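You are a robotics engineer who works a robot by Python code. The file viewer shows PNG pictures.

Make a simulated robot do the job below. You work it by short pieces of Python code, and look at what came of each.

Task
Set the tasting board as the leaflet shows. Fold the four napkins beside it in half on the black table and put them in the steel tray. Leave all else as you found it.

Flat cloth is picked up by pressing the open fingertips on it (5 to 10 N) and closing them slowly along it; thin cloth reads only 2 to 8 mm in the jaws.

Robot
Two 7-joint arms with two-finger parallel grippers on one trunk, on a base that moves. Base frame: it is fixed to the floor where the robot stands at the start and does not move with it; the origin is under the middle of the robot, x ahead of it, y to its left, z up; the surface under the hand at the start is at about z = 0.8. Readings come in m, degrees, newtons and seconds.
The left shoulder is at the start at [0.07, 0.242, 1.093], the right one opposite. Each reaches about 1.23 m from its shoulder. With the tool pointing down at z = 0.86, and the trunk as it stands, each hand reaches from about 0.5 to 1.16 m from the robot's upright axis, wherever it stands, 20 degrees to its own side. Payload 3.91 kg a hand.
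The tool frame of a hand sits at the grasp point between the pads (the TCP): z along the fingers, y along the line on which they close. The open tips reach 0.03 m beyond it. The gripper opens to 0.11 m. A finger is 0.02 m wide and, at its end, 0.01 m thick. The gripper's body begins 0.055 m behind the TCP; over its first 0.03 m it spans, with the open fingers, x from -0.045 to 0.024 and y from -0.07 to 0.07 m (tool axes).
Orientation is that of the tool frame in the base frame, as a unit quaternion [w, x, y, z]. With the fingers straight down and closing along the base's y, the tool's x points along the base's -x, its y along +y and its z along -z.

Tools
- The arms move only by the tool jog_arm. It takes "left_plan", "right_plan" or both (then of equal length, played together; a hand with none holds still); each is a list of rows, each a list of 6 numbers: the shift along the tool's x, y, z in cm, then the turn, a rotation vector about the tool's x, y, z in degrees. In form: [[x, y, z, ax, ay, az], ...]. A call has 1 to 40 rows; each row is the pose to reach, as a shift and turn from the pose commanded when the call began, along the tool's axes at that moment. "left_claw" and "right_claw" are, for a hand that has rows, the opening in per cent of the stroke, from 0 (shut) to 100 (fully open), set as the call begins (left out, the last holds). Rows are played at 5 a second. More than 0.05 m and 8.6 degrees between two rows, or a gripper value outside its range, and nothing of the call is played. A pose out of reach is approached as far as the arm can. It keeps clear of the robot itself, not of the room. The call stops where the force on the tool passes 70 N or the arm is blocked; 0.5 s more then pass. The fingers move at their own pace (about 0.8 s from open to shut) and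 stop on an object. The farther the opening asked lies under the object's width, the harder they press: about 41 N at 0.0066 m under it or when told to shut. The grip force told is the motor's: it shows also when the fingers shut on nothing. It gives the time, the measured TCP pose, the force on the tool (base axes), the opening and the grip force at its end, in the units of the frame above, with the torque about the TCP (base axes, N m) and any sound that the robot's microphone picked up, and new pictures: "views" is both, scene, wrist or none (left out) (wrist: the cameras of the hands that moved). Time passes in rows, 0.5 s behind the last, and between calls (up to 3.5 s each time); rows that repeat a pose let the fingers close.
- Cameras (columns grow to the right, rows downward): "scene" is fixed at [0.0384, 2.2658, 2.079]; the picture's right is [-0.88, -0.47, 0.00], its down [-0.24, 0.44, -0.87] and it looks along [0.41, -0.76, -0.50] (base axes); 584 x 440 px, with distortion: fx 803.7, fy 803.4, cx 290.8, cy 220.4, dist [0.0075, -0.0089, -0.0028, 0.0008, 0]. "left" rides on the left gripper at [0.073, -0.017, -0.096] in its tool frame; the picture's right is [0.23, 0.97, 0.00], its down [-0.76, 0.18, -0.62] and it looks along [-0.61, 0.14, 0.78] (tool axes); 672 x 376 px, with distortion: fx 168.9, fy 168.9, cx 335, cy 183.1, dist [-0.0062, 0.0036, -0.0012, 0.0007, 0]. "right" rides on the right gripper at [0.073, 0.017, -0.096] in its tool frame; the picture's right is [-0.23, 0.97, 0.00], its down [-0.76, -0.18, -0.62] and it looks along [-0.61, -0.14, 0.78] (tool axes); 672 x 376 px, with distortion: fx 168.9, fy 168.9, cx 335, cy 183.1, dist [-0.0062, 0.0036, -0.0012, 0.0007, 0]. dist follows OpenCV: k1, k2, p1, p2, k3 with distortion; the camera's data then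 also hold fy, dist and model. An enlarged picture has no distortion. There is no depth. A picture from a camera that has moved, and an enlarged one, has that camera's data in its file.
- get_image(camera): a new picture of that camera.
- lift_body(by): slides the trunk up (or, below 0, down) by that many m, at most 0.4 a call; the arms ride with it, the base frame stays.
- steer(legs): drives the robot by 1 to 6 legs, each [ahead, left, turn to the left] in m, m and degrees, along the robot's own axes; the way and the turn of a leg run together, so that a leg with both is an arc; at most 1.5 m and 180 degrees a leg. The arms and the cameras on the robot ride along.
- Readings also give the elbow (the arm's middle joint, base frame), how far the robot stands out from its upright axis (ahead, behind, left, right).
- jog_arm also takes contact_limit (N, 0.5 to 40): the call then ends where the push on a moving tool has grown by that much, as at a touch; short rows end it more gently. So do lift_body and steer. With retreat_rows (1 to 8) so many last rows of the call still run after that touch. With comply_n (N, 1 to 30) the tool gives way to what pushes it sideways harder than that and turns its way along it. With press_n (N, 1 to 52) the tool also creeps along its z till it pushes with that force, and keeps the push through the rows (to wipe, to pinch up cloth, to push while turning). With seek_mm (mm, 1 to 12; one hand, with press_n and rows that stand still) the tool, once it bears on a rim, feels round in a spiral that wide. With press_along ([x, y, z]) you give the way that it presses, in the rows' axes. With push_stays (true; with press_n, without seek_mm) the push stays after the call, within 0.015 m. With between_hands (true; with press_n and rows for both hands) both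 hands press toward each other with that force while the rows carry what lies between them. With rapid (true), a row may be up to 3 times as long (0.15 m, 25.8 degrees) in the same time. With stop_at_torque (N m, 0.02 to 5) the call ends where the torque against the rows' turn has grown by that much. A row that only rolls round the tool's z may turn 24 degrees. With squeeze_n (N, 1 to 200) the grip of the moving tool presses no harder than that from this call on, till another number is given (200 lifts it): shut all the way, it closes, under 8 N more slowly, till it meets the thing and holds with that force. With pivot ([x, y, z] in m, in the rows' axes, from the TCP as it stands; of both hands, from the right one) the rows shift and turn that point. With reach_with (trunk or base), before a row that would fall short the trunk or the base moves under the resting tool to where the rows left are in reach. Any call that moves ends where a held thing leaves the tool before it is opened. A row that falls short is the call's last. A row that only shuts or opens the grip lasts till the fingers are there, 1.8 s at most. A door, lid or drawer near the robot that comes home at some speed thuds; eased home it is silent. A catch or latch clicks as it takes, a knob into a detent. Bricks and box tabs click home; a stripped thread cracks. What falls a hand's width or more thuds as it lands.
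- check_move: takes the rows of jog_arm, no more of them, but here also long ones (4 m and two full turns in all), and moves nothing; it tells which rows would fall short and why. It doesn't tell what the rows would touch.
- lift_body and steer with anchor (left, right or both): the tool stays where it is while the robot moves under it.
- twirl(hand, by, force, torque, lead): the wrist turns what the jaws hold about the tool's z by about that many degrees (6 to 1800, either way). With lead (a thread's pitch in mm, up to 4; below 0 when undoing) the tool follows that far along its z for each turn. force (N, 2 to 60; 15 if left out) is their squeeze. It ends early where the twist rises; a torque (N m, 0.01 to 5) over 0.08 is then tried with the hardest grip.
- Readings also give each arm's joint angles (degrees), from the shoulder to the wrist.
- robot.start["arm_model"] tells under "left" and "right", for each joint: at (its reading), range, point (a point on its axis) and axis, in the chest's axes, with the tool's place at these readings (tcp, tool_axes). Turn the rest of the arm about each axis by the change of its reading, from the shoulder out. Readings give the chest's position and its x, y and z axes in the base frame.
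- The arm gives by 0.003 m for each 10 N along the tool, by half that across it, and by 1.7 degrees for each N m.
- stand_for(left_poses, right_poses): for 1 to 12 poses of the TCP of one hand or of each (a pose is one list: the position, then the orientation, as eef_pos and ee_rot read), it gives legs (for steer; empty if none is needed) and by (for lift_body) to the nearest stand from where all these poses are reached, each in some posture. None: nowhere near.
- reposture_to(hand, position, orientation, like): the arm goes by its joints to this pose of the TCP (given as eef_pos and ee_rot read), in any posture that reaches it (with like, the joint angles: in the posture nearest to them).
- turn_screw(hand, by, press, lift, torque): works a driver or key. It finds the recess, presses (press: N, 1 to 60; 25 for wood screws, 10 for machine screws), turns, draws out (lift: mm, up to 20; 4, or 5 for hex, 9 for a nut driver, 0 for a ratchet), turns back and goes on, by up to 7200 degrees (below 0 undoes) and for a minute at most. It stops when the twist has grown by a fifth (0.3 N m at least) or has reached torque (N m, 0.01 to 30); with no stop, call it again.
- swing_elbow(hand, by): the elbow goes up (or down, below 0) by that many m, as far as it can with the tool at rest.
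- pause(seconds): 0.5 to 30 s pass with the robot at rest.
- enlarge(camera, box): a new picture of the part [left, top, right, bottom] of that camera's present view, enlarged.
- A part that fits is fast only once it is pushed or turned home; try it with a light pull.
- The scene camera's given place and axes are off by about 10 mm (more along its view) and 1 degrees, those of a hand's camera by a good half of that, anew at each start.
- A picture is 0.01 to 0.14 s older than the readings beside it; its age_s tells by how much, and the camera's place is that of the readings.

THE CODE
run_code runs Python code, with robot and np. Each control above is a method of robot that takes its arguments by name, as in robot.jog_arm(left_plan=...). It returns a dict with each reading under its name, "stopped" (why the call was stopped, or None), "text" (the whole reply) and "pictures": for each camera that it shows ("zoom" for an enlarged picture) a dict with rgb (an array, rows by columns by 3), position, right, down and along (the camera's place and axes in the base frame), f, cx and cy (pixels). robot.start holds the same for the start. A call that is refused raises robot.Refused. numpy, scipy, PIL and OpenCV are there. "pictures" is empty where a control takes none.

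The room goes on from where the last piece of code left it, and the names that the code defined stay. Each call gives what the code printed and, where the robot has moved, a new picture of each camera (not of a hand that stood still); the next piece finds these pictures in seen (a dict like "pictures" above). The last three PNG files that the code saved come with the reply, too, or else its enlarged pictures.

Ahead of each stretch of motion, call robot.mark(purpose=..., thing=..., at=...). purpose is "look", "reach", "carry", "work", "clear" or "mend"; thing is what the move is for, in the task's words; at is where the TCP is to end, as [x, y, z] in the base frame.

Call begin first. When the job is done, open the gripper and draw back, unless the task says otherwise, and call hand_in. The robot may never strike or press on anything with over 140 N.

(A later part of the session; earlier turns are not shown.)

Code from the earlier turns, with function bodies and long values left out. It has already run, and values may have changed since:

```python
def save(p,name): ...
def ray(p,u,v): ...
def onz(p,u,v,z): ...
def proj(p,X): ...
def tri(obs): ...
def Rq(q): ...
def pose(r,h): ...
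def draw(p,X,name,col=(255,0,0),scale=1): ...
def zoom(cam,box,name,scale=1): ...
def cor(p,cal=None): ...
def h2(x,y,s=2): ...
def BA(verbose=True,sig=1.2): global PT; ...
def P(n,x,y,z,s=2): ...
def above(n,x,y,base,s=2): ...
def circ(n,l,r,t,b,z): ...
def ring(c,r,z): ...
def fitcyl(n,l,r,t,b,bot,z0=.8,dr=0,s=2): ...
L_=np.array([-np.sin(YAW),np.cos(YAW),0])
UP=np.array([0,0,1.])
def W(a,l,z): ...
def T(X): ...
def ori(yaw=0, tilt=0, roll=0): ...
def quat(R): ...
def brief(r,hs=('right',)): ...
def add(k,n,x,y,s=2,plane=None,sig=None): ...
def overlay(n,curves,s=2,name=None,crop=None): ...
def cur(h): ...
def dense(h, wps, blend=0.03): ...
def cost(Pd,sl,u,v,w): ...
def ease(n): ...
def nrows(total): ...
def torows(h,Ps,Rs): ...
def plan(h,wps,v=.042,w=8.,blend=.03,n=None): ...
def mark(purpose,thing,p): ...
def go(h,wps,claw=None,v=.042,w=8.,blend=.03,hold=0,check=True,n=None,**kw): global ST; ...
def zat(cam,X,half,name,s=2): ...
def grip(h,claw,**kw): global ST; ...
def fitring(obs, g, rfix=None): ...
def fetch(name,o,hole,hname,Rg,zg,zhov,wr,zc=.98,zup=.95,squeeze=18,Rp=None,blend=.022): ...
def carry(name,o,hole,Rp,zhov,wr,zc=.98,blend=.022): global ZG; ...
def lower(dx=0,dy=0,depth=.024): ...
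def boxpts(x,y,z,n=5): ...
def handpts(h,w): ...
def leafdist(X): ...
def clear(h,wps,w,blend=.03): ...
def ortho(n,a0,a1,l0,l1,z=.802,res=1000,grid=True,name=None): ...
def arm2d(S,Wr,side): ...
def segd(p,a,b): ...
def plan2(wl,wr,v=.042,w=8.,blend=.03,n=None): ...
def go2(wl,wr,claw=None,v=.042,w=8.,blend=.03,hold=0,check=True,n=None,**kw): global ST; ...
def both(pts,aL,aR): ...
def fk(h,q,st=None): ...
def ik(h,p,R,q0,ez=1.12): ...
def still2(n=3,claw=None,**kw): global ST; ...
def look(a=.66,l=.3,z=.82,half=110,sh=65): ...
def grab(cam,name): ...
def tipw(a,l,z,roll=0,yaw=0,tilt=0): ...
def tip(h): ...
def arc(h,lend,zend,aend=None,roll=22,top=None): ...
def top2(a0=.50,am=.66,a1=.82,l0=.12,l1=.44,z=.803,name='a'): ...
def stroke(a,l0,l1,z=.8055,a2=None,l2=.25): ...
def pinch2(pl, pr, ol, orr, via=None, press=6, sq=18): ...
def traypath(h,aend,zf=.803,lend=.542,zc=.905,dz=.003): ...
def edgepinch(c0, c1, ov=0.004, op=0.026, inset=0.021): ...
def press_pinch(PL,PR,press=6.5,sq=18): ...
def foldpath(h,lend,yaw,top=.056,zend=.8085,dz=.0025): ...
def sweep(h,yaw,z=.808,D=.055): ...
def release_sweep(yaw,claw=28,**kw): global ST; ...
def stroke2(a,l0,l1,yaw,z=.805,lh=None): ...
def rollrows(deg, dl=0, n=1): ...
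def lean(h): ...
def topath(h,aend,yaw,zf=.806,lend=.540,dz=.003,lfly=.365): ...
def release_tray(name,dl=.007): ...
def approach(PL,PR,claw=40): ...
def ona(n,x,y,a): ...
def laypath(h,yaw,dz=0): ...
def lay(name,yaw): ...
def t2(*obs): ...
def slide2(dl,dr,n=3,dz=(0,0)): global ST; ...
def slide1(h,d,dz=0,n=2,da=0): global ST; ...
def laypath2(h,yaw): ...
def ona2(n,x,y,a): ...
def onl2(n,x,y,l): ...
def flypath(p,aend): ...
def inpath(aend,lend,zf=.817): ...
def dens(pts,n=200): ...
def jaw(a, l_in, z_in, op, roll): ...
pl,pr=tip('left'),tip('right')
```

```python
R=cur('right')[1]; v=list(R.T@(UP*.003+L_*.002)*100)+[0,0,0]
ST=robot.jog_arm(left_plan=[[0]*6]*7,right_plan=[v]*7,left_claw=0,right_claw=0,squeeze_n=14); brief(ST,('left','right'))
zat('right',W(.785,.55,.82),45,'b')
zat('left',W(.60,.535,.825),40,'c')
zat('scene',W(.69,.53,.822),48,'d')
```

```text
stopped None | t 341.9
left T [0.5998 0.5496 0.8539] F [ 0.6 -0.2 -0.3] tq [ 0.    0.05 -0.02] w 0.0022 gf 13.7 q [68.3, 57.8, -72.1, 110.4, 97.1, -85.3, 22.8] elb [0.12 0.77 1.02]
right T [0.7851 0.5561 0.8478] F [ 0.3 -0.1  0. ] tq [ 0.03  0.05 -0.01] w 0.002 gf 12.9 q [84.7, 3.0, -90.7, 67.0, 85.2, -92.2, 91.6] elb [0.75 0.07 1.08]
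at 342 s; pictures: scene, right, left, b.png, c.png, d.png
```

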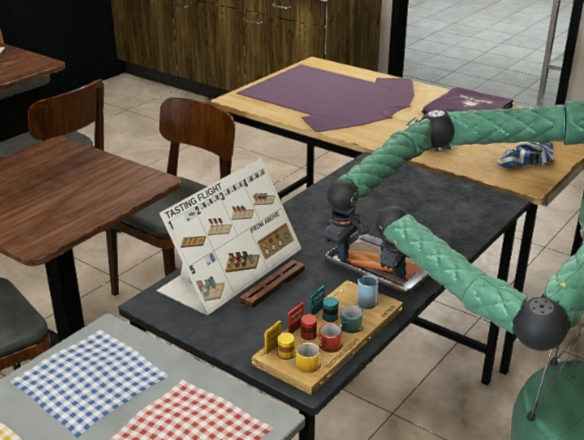

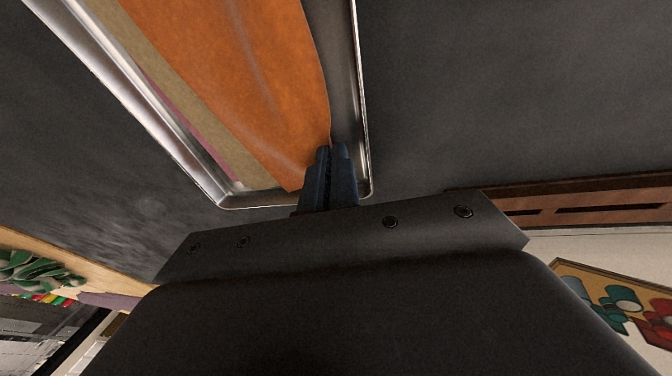

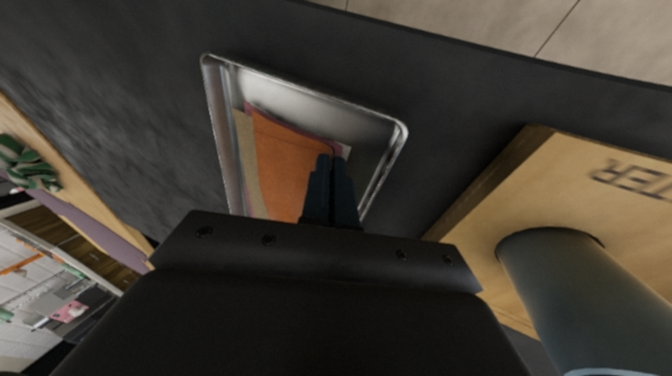

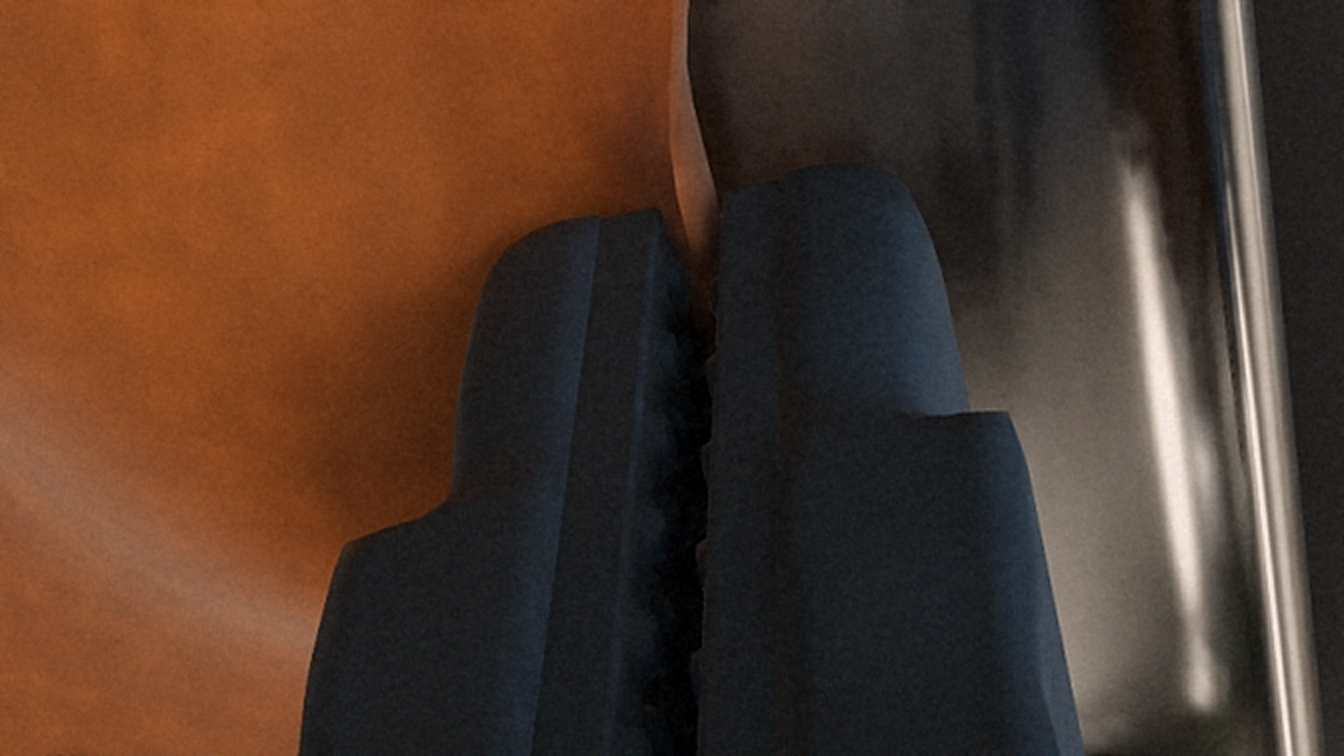

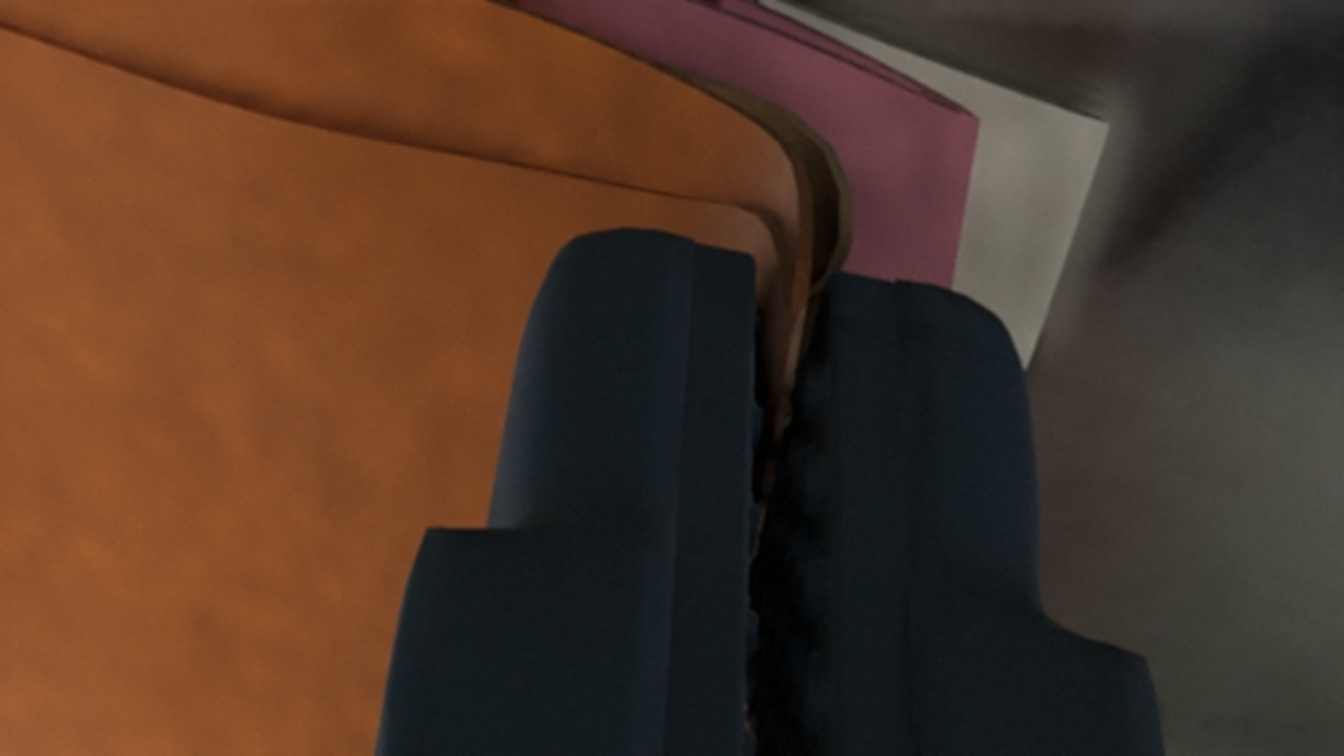

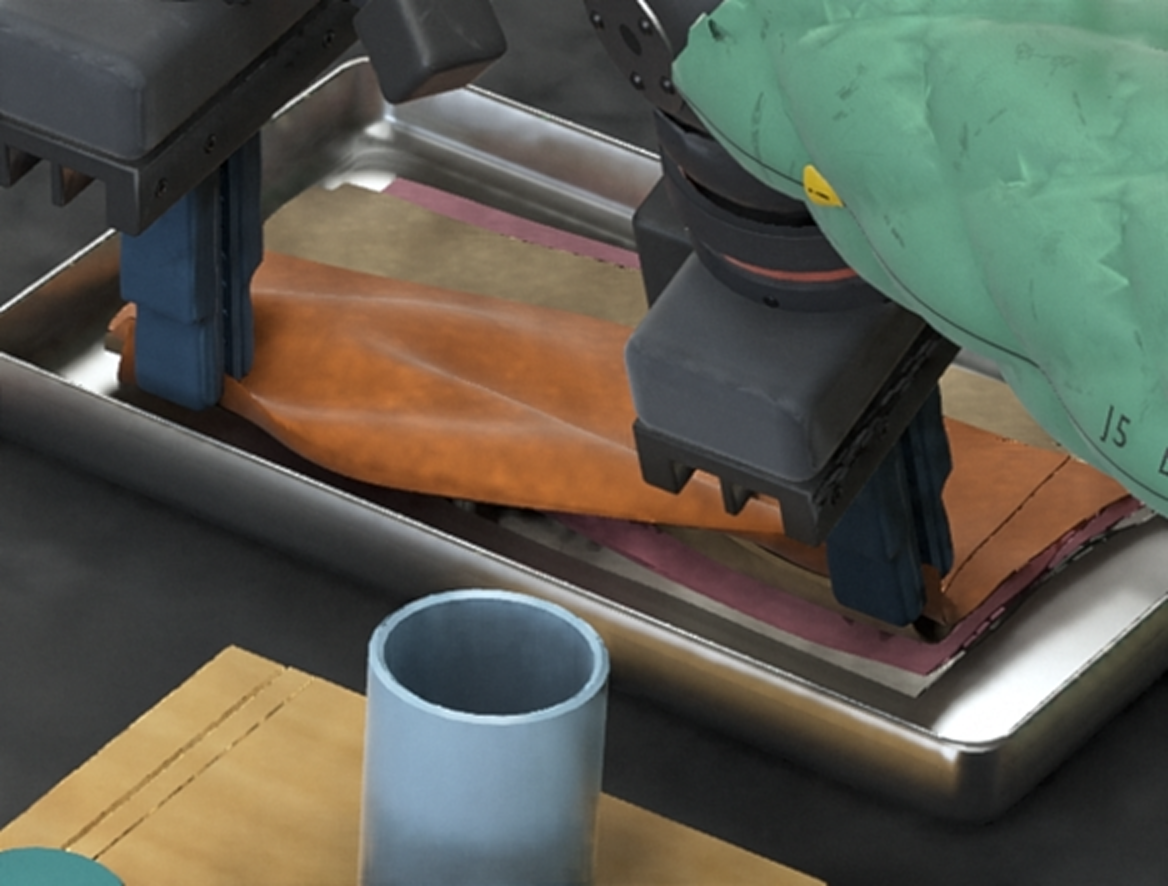

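```python
pl,pr=tip('left'),tip('right'); sep=np.linalg.norm((pl-pr)[:2])-.001; print(pl,pr,sep)
mark('mend','orange napkin',(.595,.44,.995))
wl=[tipw(pl[0],pl[1]-.004,.865,-15),tipw(.598,.495,.925,-8),tipw(.595,.46,.962,-4),tipw(.595,.43,.968,-3)]
wr=[tipw(pr[0]-.0005,pr[1]-.010,.862,-6),tipw(.598+sep,.500,.925,-6),tipw(.595+sep,.46,.962,-4),tipw(.595+sep,.43,.968,-3)]
go2(wl,wr,v=.022,blend=.025)
zat('scene',W(.69,.45,.89),62,'d')
zat('right',W(.775,.43,.92),70,'b')
zat('left',W(.59,.43,.91),55,'c')
```

```text
[0.5998 0.5393 0.8257] [0.7851 0.553  0.818 ] 0.18484926558072004
stopped None | t 344.9
left T [0.5954 0.4305 0.998 ] F [ 0.6 -0.3 -1.4] tq [ 0.02  0.02 -0.01] w 0.0022 gf 13.1 q [81.6, 48.4, -71.9, 122.5, 92.8, -100.8, 46.3] elb [0.22 0.76 1.08]
right T [0.7799 0.4319 0.9979] F [-0.1 -0.3 -0.9] tq [ 0.07 -0.01 -0.02] w 0.002 gf 13.2 q [91.8, 17.7, -85.0, 88.5, 91.5, -98.4, 98.3] elb [ 0.8  -0.06  1.15]
   rows 11 err [array([ 0.4, -1.1,  0. ]), array([ 0.1,  0.3, -0.1])]
at 346 s; pictures: scene, right, left, d.png, b.png, c.png
```

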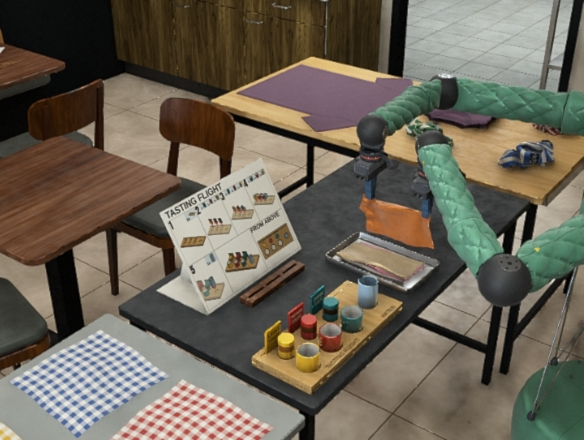

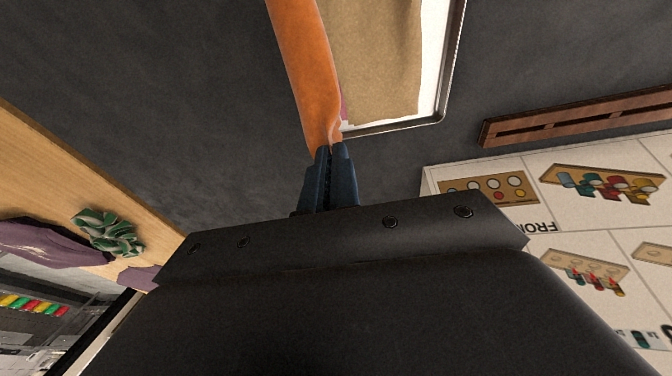

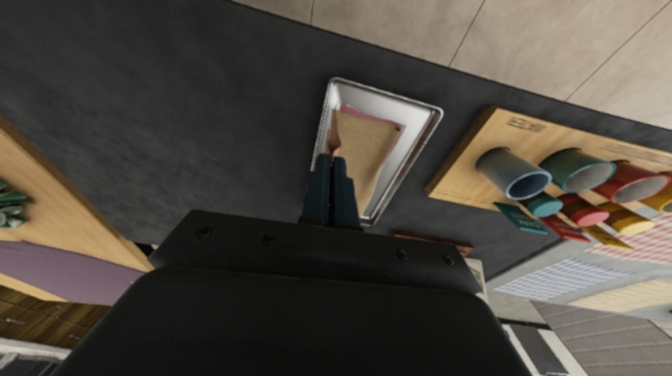

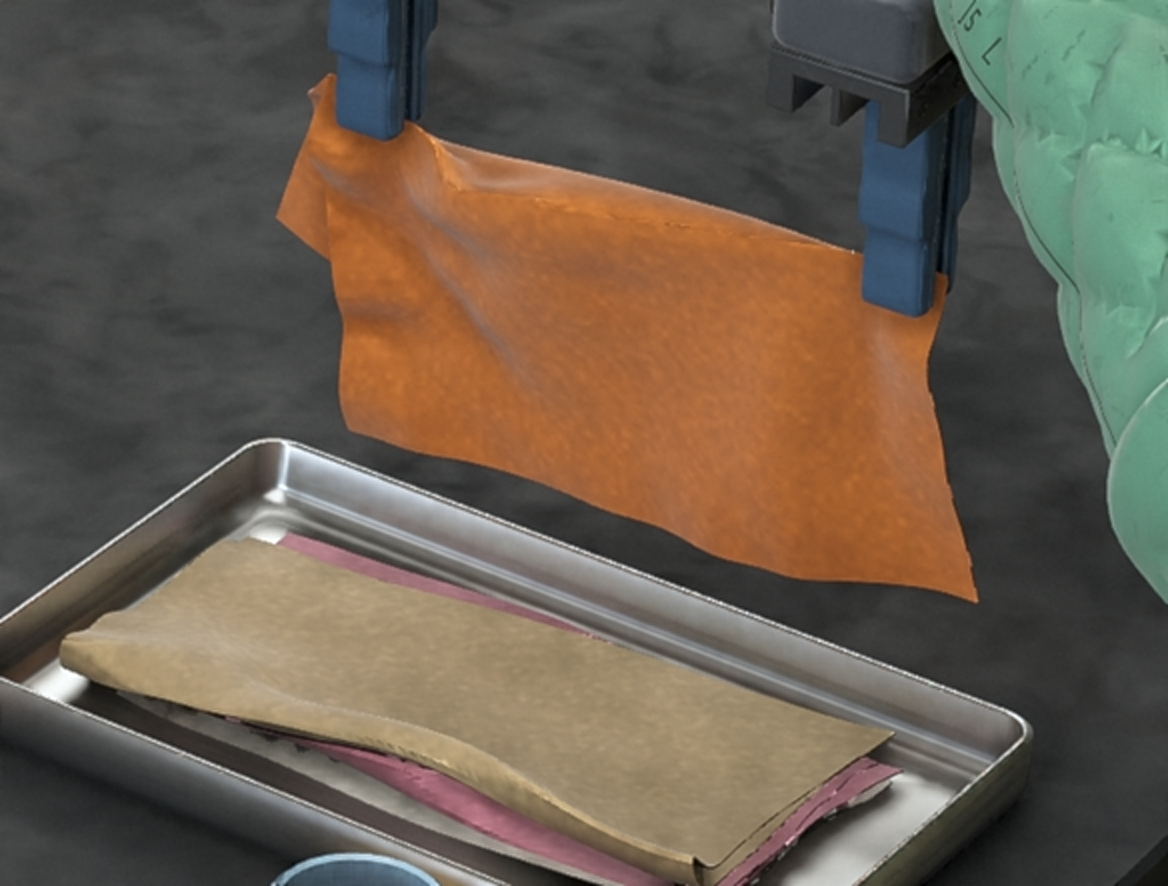

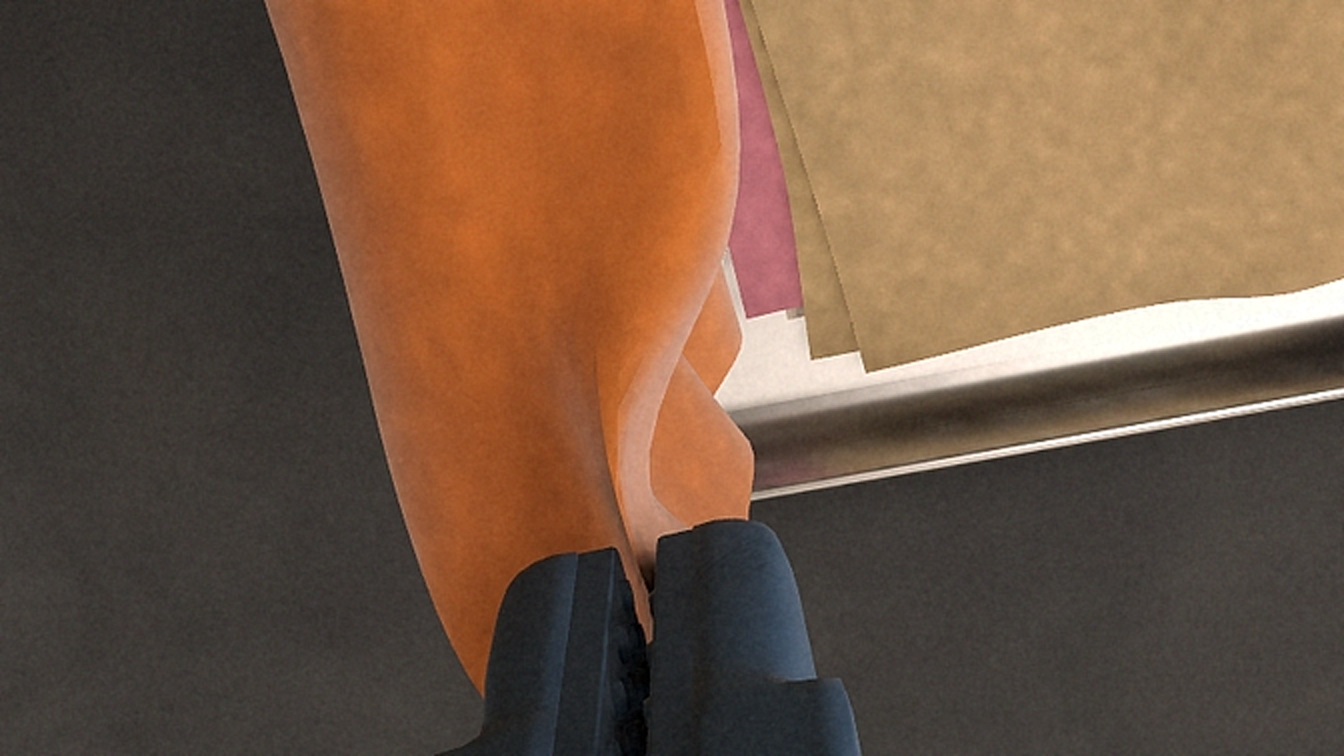

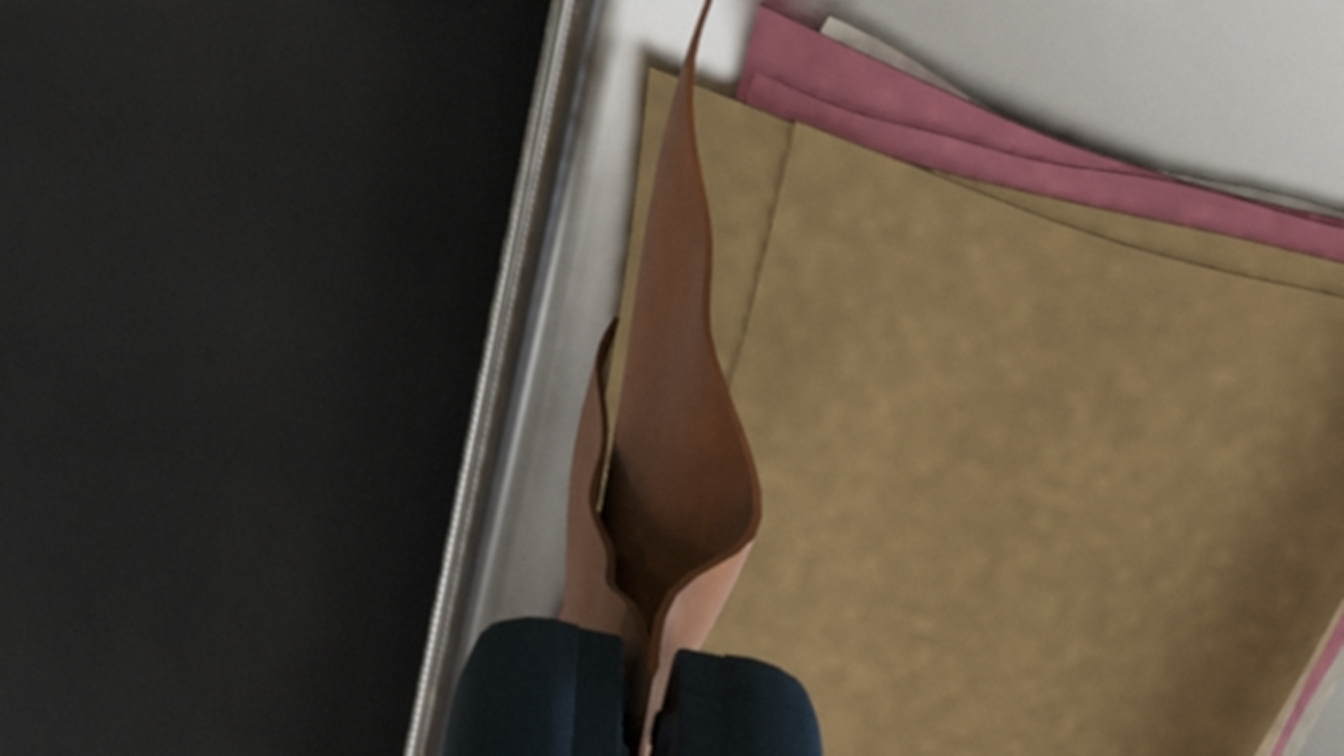

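```python
a0=.600; l0=.11
ptsR=[(.12,.958,0),(-.005,.950,0),(.02,.936,-3),(.07,.925,-7),(.12,.900,-11),(.16,.868,-15),(.19,.838,-18),(.205,.817,-18)]
ptsL=[(.12,.945,0),(-.005,.928,0),(.02,.913,-3),(.07,.903,-7),(.12,.883,-11),(.16,.857,-15),(.19,.833,-18),(.205,.817,-18)]
def sp(zl,zr): return np.sqrt(sep**2-(zl-zr)**2)
wl=[tipw(a0,l0+d,z,r) for d,z,r in ptsL]; wr=[tipw(a0+sp(z,zl[1]),l0+d,z,r) for (d,z,r),zl in zip(ptsR,ptsL)]
mark('mend','orange napkin',(a0,.324,.846))
go2(wl,wr,v=.027,blend=.02)
top2(a0=.54,am=.70,a1=.86,l0=.13,l1=.39,z=.803)
zat('scene',W(.69,.26,.81),52,'d')
```

```text
stopped None | t 350.9
left T [0.6001 0.3251 0.8457] F [ 0.3 -0.3 -0.1] tq [ 0.03  0.02 -0.02] w 0.0022 gf 13.0 q [68.5, 44.1, -77.3, 123.1, 86.8, -82.4, 49.1] elb [0.24 0.73 0.99]
right T [0.784  0.3237 0.8464] F [ 0.1 -0.4 -0.1] tq [0.06 0.01 0.  ] w 0.002 gf 12.7 q [87.1, 23.7, -96.5, 94.8, 88.9, -100.1, 99.2] elb [ 0.81 -0.12  1.1 ]
   rows 23 err [array([0.1, 0.9, 0.2]), array([-0.9, -0.6,  0.9])]
at 351 s; pictures: scene, right, left, a.png, d.png
```

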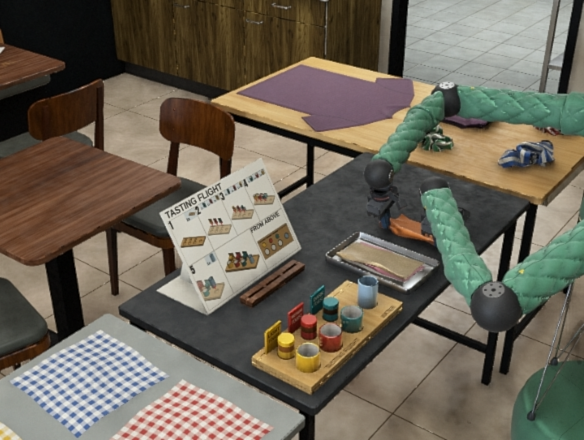

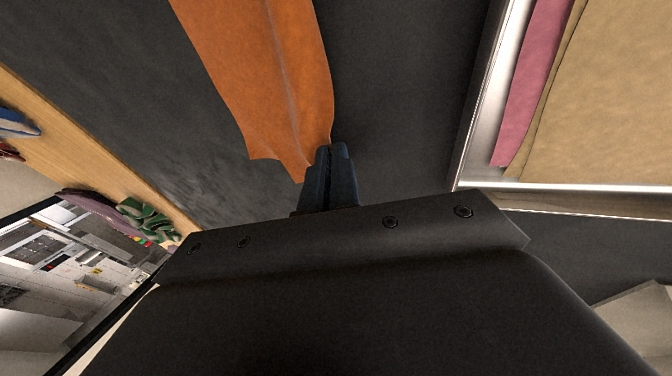

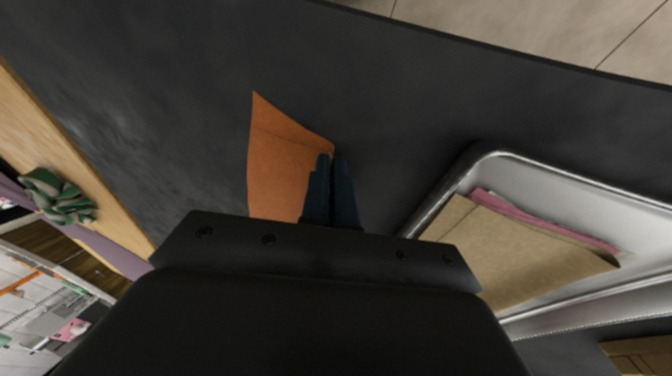

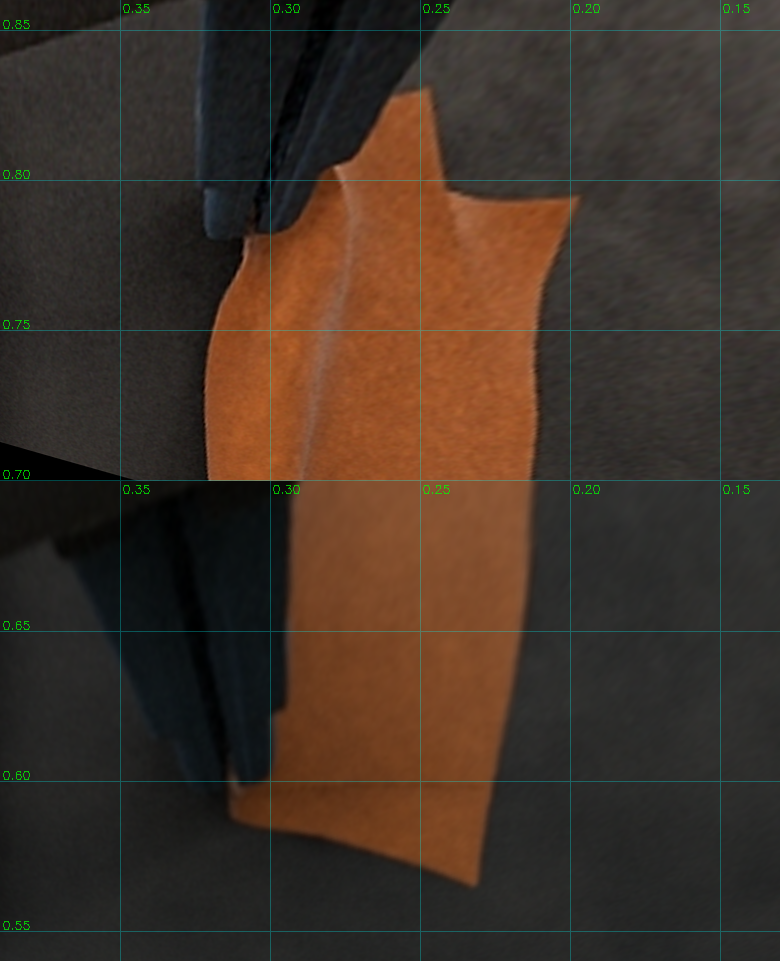

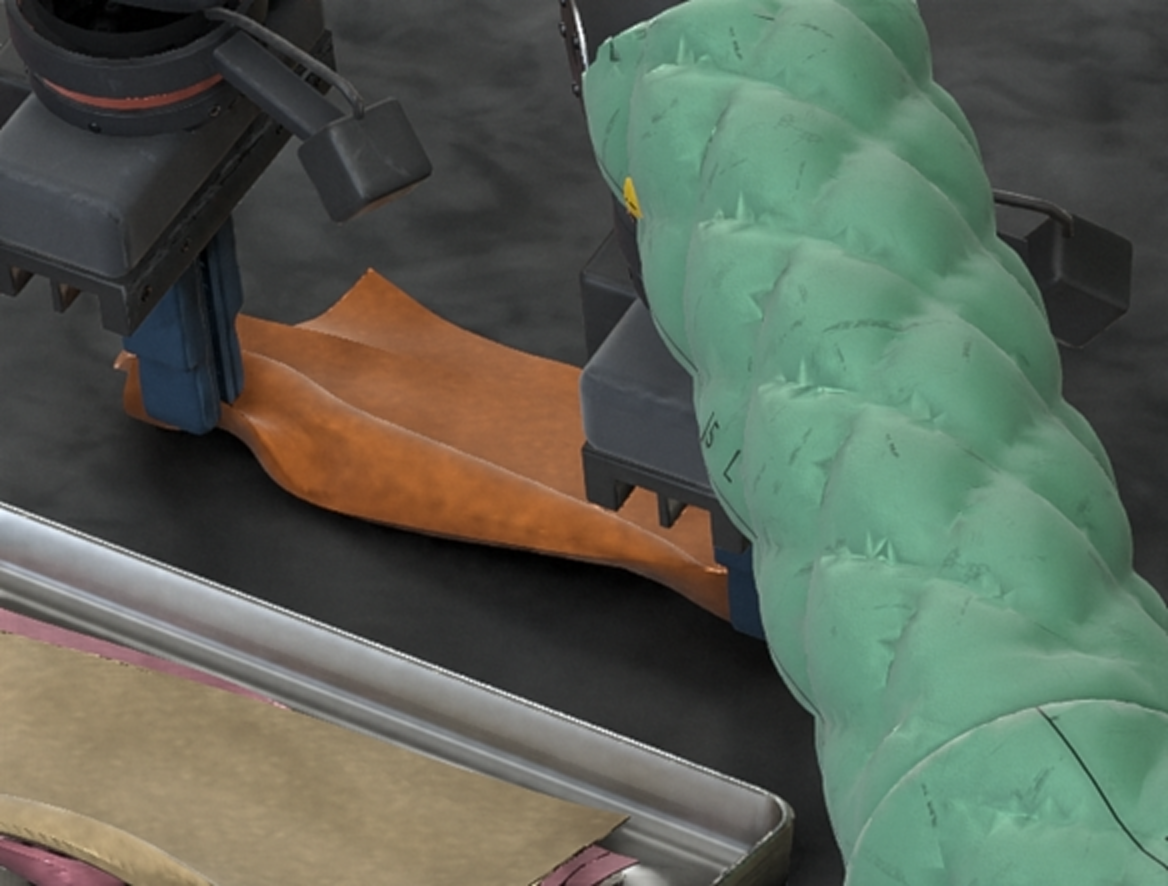

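```python
pl,pr=tip('left'),tip('right')
go2([tipw(pl[0],pl[1]+.004,.826,-16),tipw(.606,.285,.858,0)],[tipw(pr[0],pr[1]+.004,.826,-16),tipw(.795,.285,.858,0)],claw=20,n=5,blend=.008)
top2(a0=.54,am=.70,a1=.86,l0=.15,l1=.39,z=.803)
zat('scene',W(.69,.26,.81),52,'d')
zat('right',W(.78,.26,.803),100,'b')
```

```text
stopped None | t 353.2
left T [0.6061 0.284  0.8875] F [ 0.5 -0.2 -0.3] tq [0.04 0.03 0.  ] w 0.0224 gf 0.0 q [76.6, 35.1, -82.0, 125.2, 80.9, -96.5, 61.1] elb [0.33 0.7  1.03]
right T [0.7959 0.2848 0.8875] F [0.4 0.3 0.1] tq [-0.03  0.05  0.  ] w 0.022 gf 0.0 q [86.2, 34.4, -90.7, 104.8, 85.9, -88.0, 98.1] elb [ 0.82 -0.22  1.1 ]
   rows 5 err [array([ 0.1, -1. , -0.5]), array([ 0.9, -0.2, -0.5])]
at 353 s; pictures: scene, right, left, a.png, d.png, b.png
```

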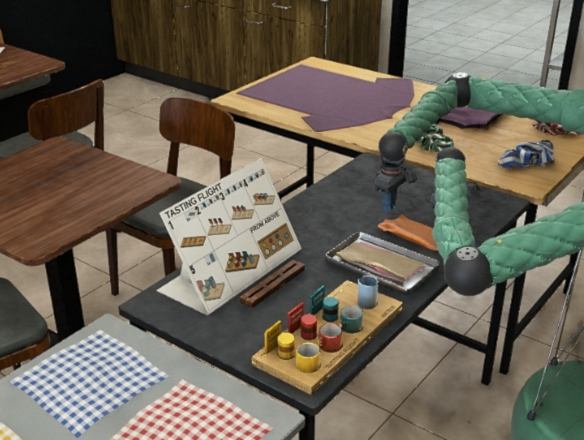

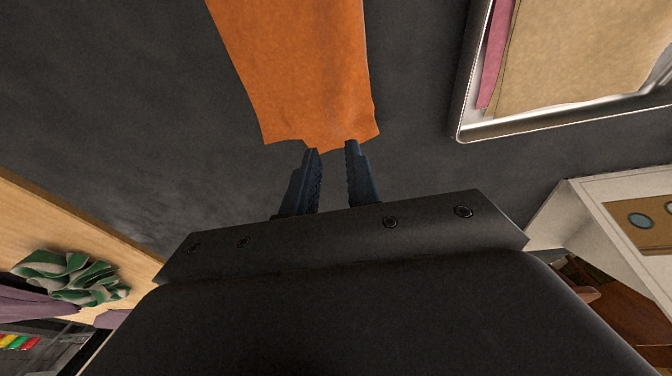

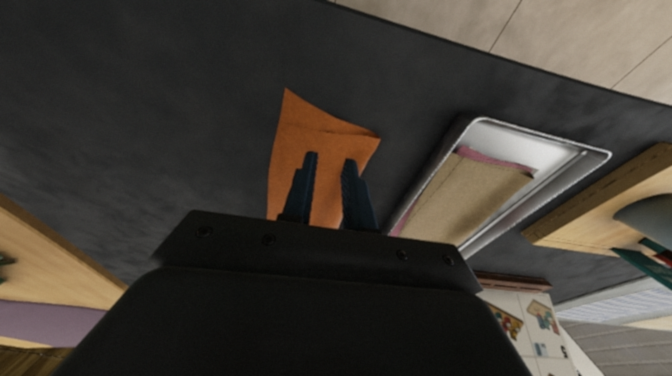

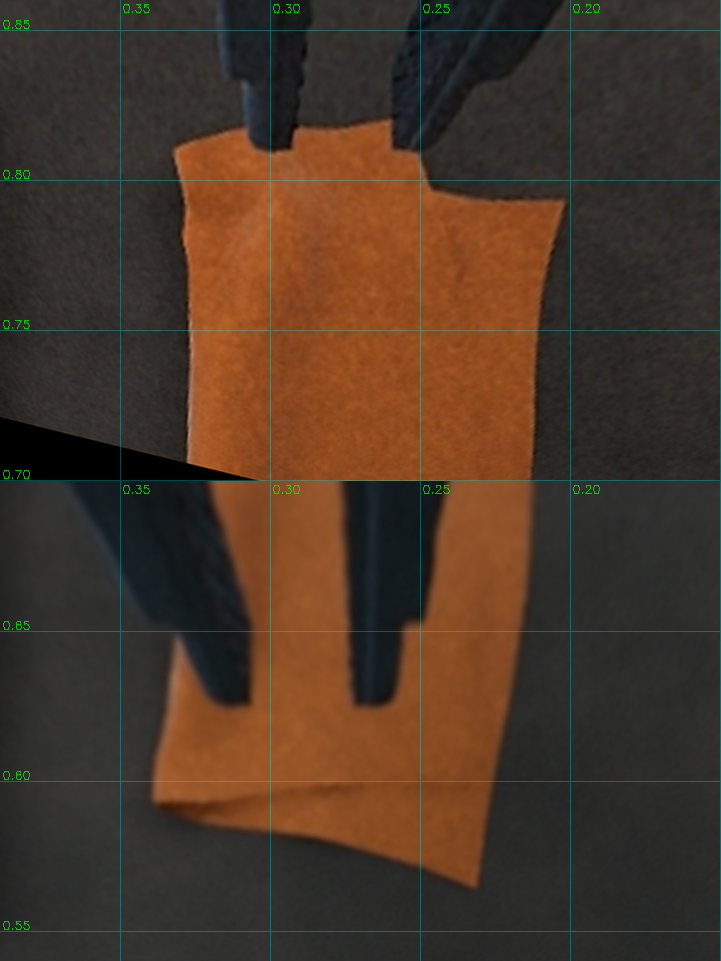

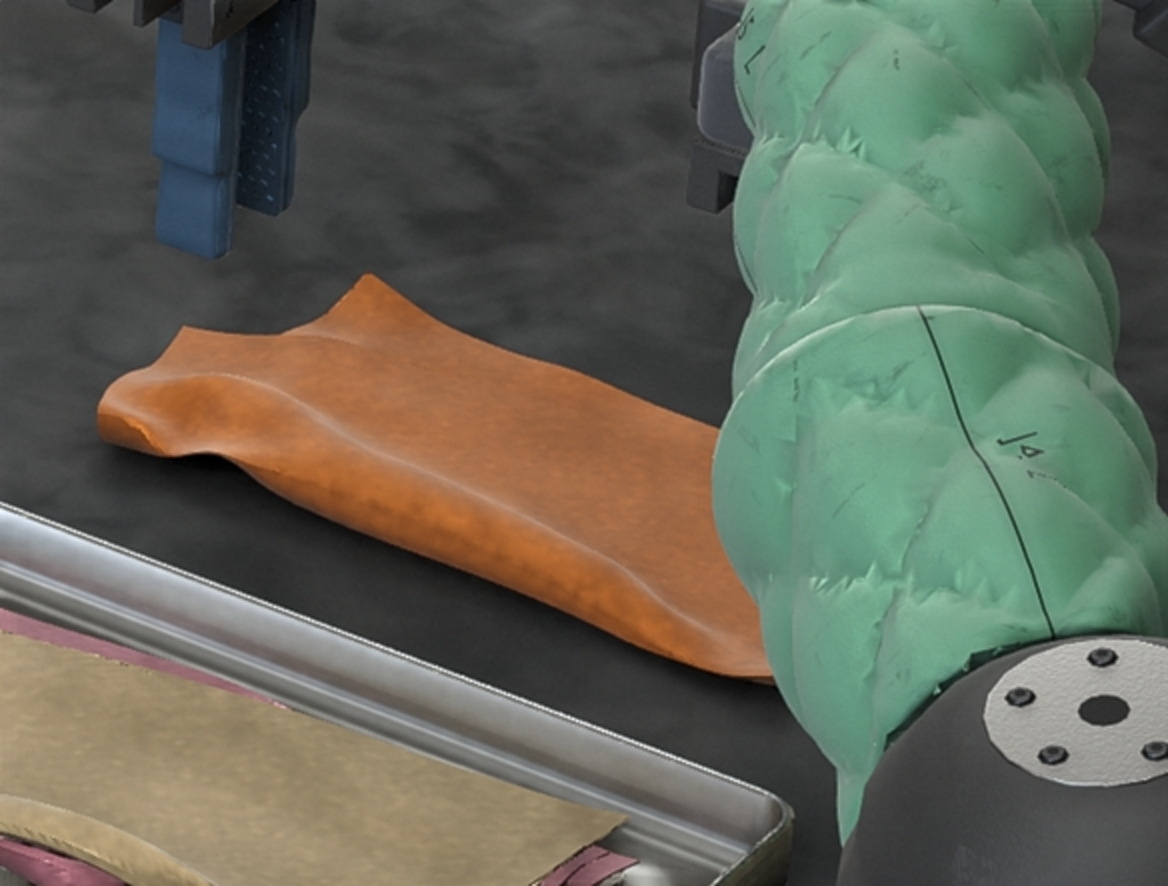

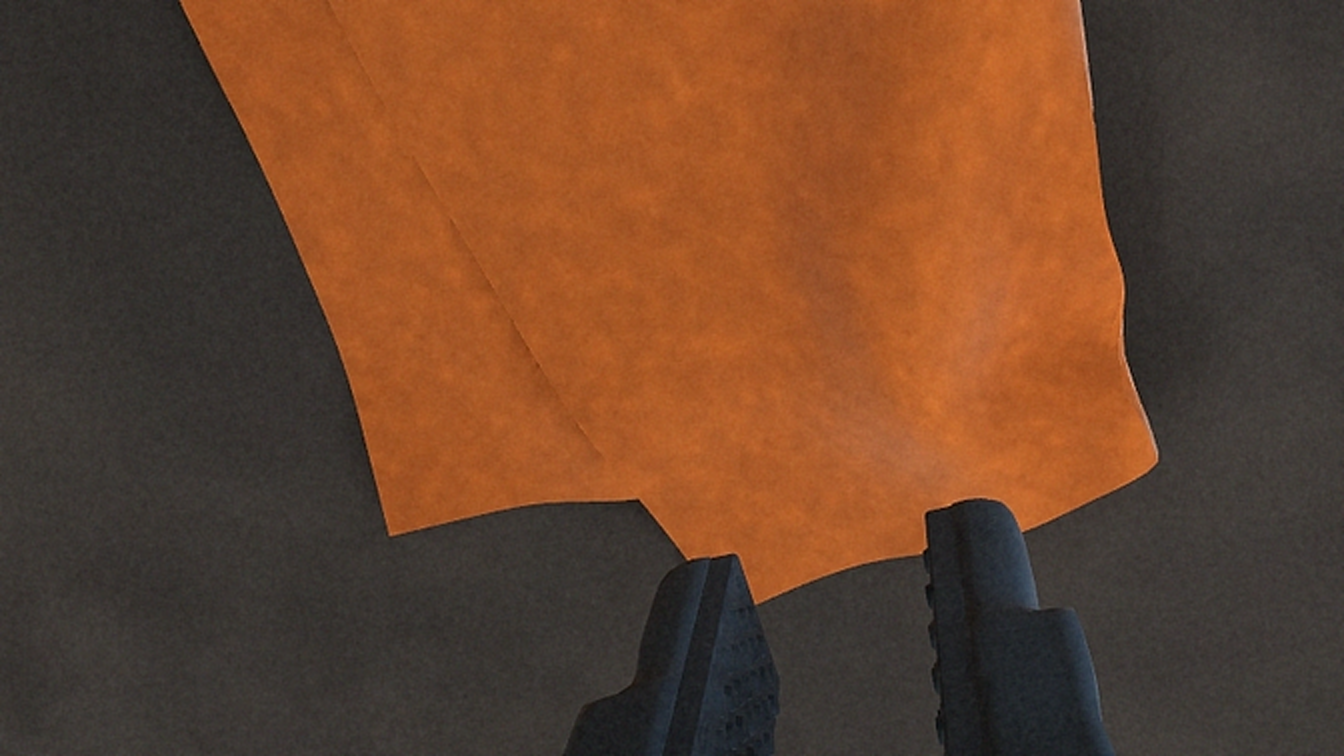

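```python
Tn=np.array([.598,.229]); Bn=np.array([.565,.231]); TH=-13.3
pL0=np.array([.618,.255]); pR0=np.array([.787,.268])
def rot2(v,deg): c,s=np.cos(np.radians(deg)),np.sin(np.radians(deg)); return np.array([c*v[0]-s*v[1],s*v[0]+c*v[1]])
def along(p,f): return Tn+(Bn-Tn)*f+rot2(p-Tn,TH*f)
mark('mend','orange napkin',(*along(pL0,1),.832))
go2([tipw(*pL0,.835,0,6.5),tipw(*pL0,.8055,0,6.5)],[tipw(*pR0,.835,0,6.5),tipw(*pR0,.8055,0,6.5)],claw=0,v=.018,blend=.015)
still2(3,press_n=4)
pl,pr=tip('left'),tip('right')
go2([tipw(*along(pl[:2],.5),pl[2],0,6.5+TH*.5)],[tipw(*along(pr[:2],.5),pr[2],0,6.5+TH*.5)],n=4,check=False,press_n=4)
top2(a0=.54,am=.70,a1=.86,l0=.15,l1=.39,z=.803)
zat('left',W(.60,.27,.803),110,'c')
zat('right',W(.765,.25,.803),120,'b')
```

```text
stopped None | t 354.8
left T [0.6185 0.2548 0.8357] F [ 0.6 -0.2 -0.4] tq [0.03 0.06 0.  ] w 0.0 gf 18.0 q [73.0, 31.5, -84.5, 122.9, 75.2, -94.9, 69.3] elb [0.35 0.68 1.  ]
right T [0.7865 0.2684 0.8354] F [ 0.3 -0.1  0. ] tq [0.01 0.03 0.  ] w 0.0 gf 22.4 q [82.8, 35.8, -92.2, 106.6, 82.1, -85.3, 91.9] elb [ 0.82 -0.23  1.08]
   rows 6 err [array([ 0.5, -0.2,  0.2]), array([-0.5,  0.4, -0.1])]
stopped None | t 355.8
left T [0.6184 0.2547 0.8319] F [ 0.5 -0.1  0.5] tq [0.04 0.03 0.  ] w 0.0 gf 17.5 q [72.7, 31.6, -84.7, 122.8, 74.8, -94.7, 69.2] elb [0.35 0.68 1.  ]
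right T [0.7862 0.2682 0.8319] F [ 0.3 -0.2  0.7] tq [0.01 0.01 0.  ] w 0.0 gf 22.7 q [82.6, 35.8, -92.3, 106.5, 81.8, -85.1, 91.9] elb [ 0.82 -0.23  1.08]
stopped None | t 357.0
left T [0.6054 0.2541 0.8317] F [ 2.3 -0.3  3.7] tq [0.01 0.01 0.01] w 0.0 gf 18.3 q [72.8, 32.4, -85.2, 124.5, 74.7, -94.3, 63.6] elb [0.34 0.68 1.  ]
right T [0.7736 0.2477 0.8315] F [0.8 1.8 4.1] tq [-0.02  0.    0.01] w 0.0 gf 22.1 q [81.9, 37.9, -91.9, 109.8, 81.0, -85.3, 99.9] elb [ 0.81 -0.25  1.07]
   rows 4 err [array([ 0.5,  0.9, -0.2]), array([ 0.7,  0.5, -0.4])]
at 357 s; pictures: scene, right, left, a.png, c.png, b.png
```

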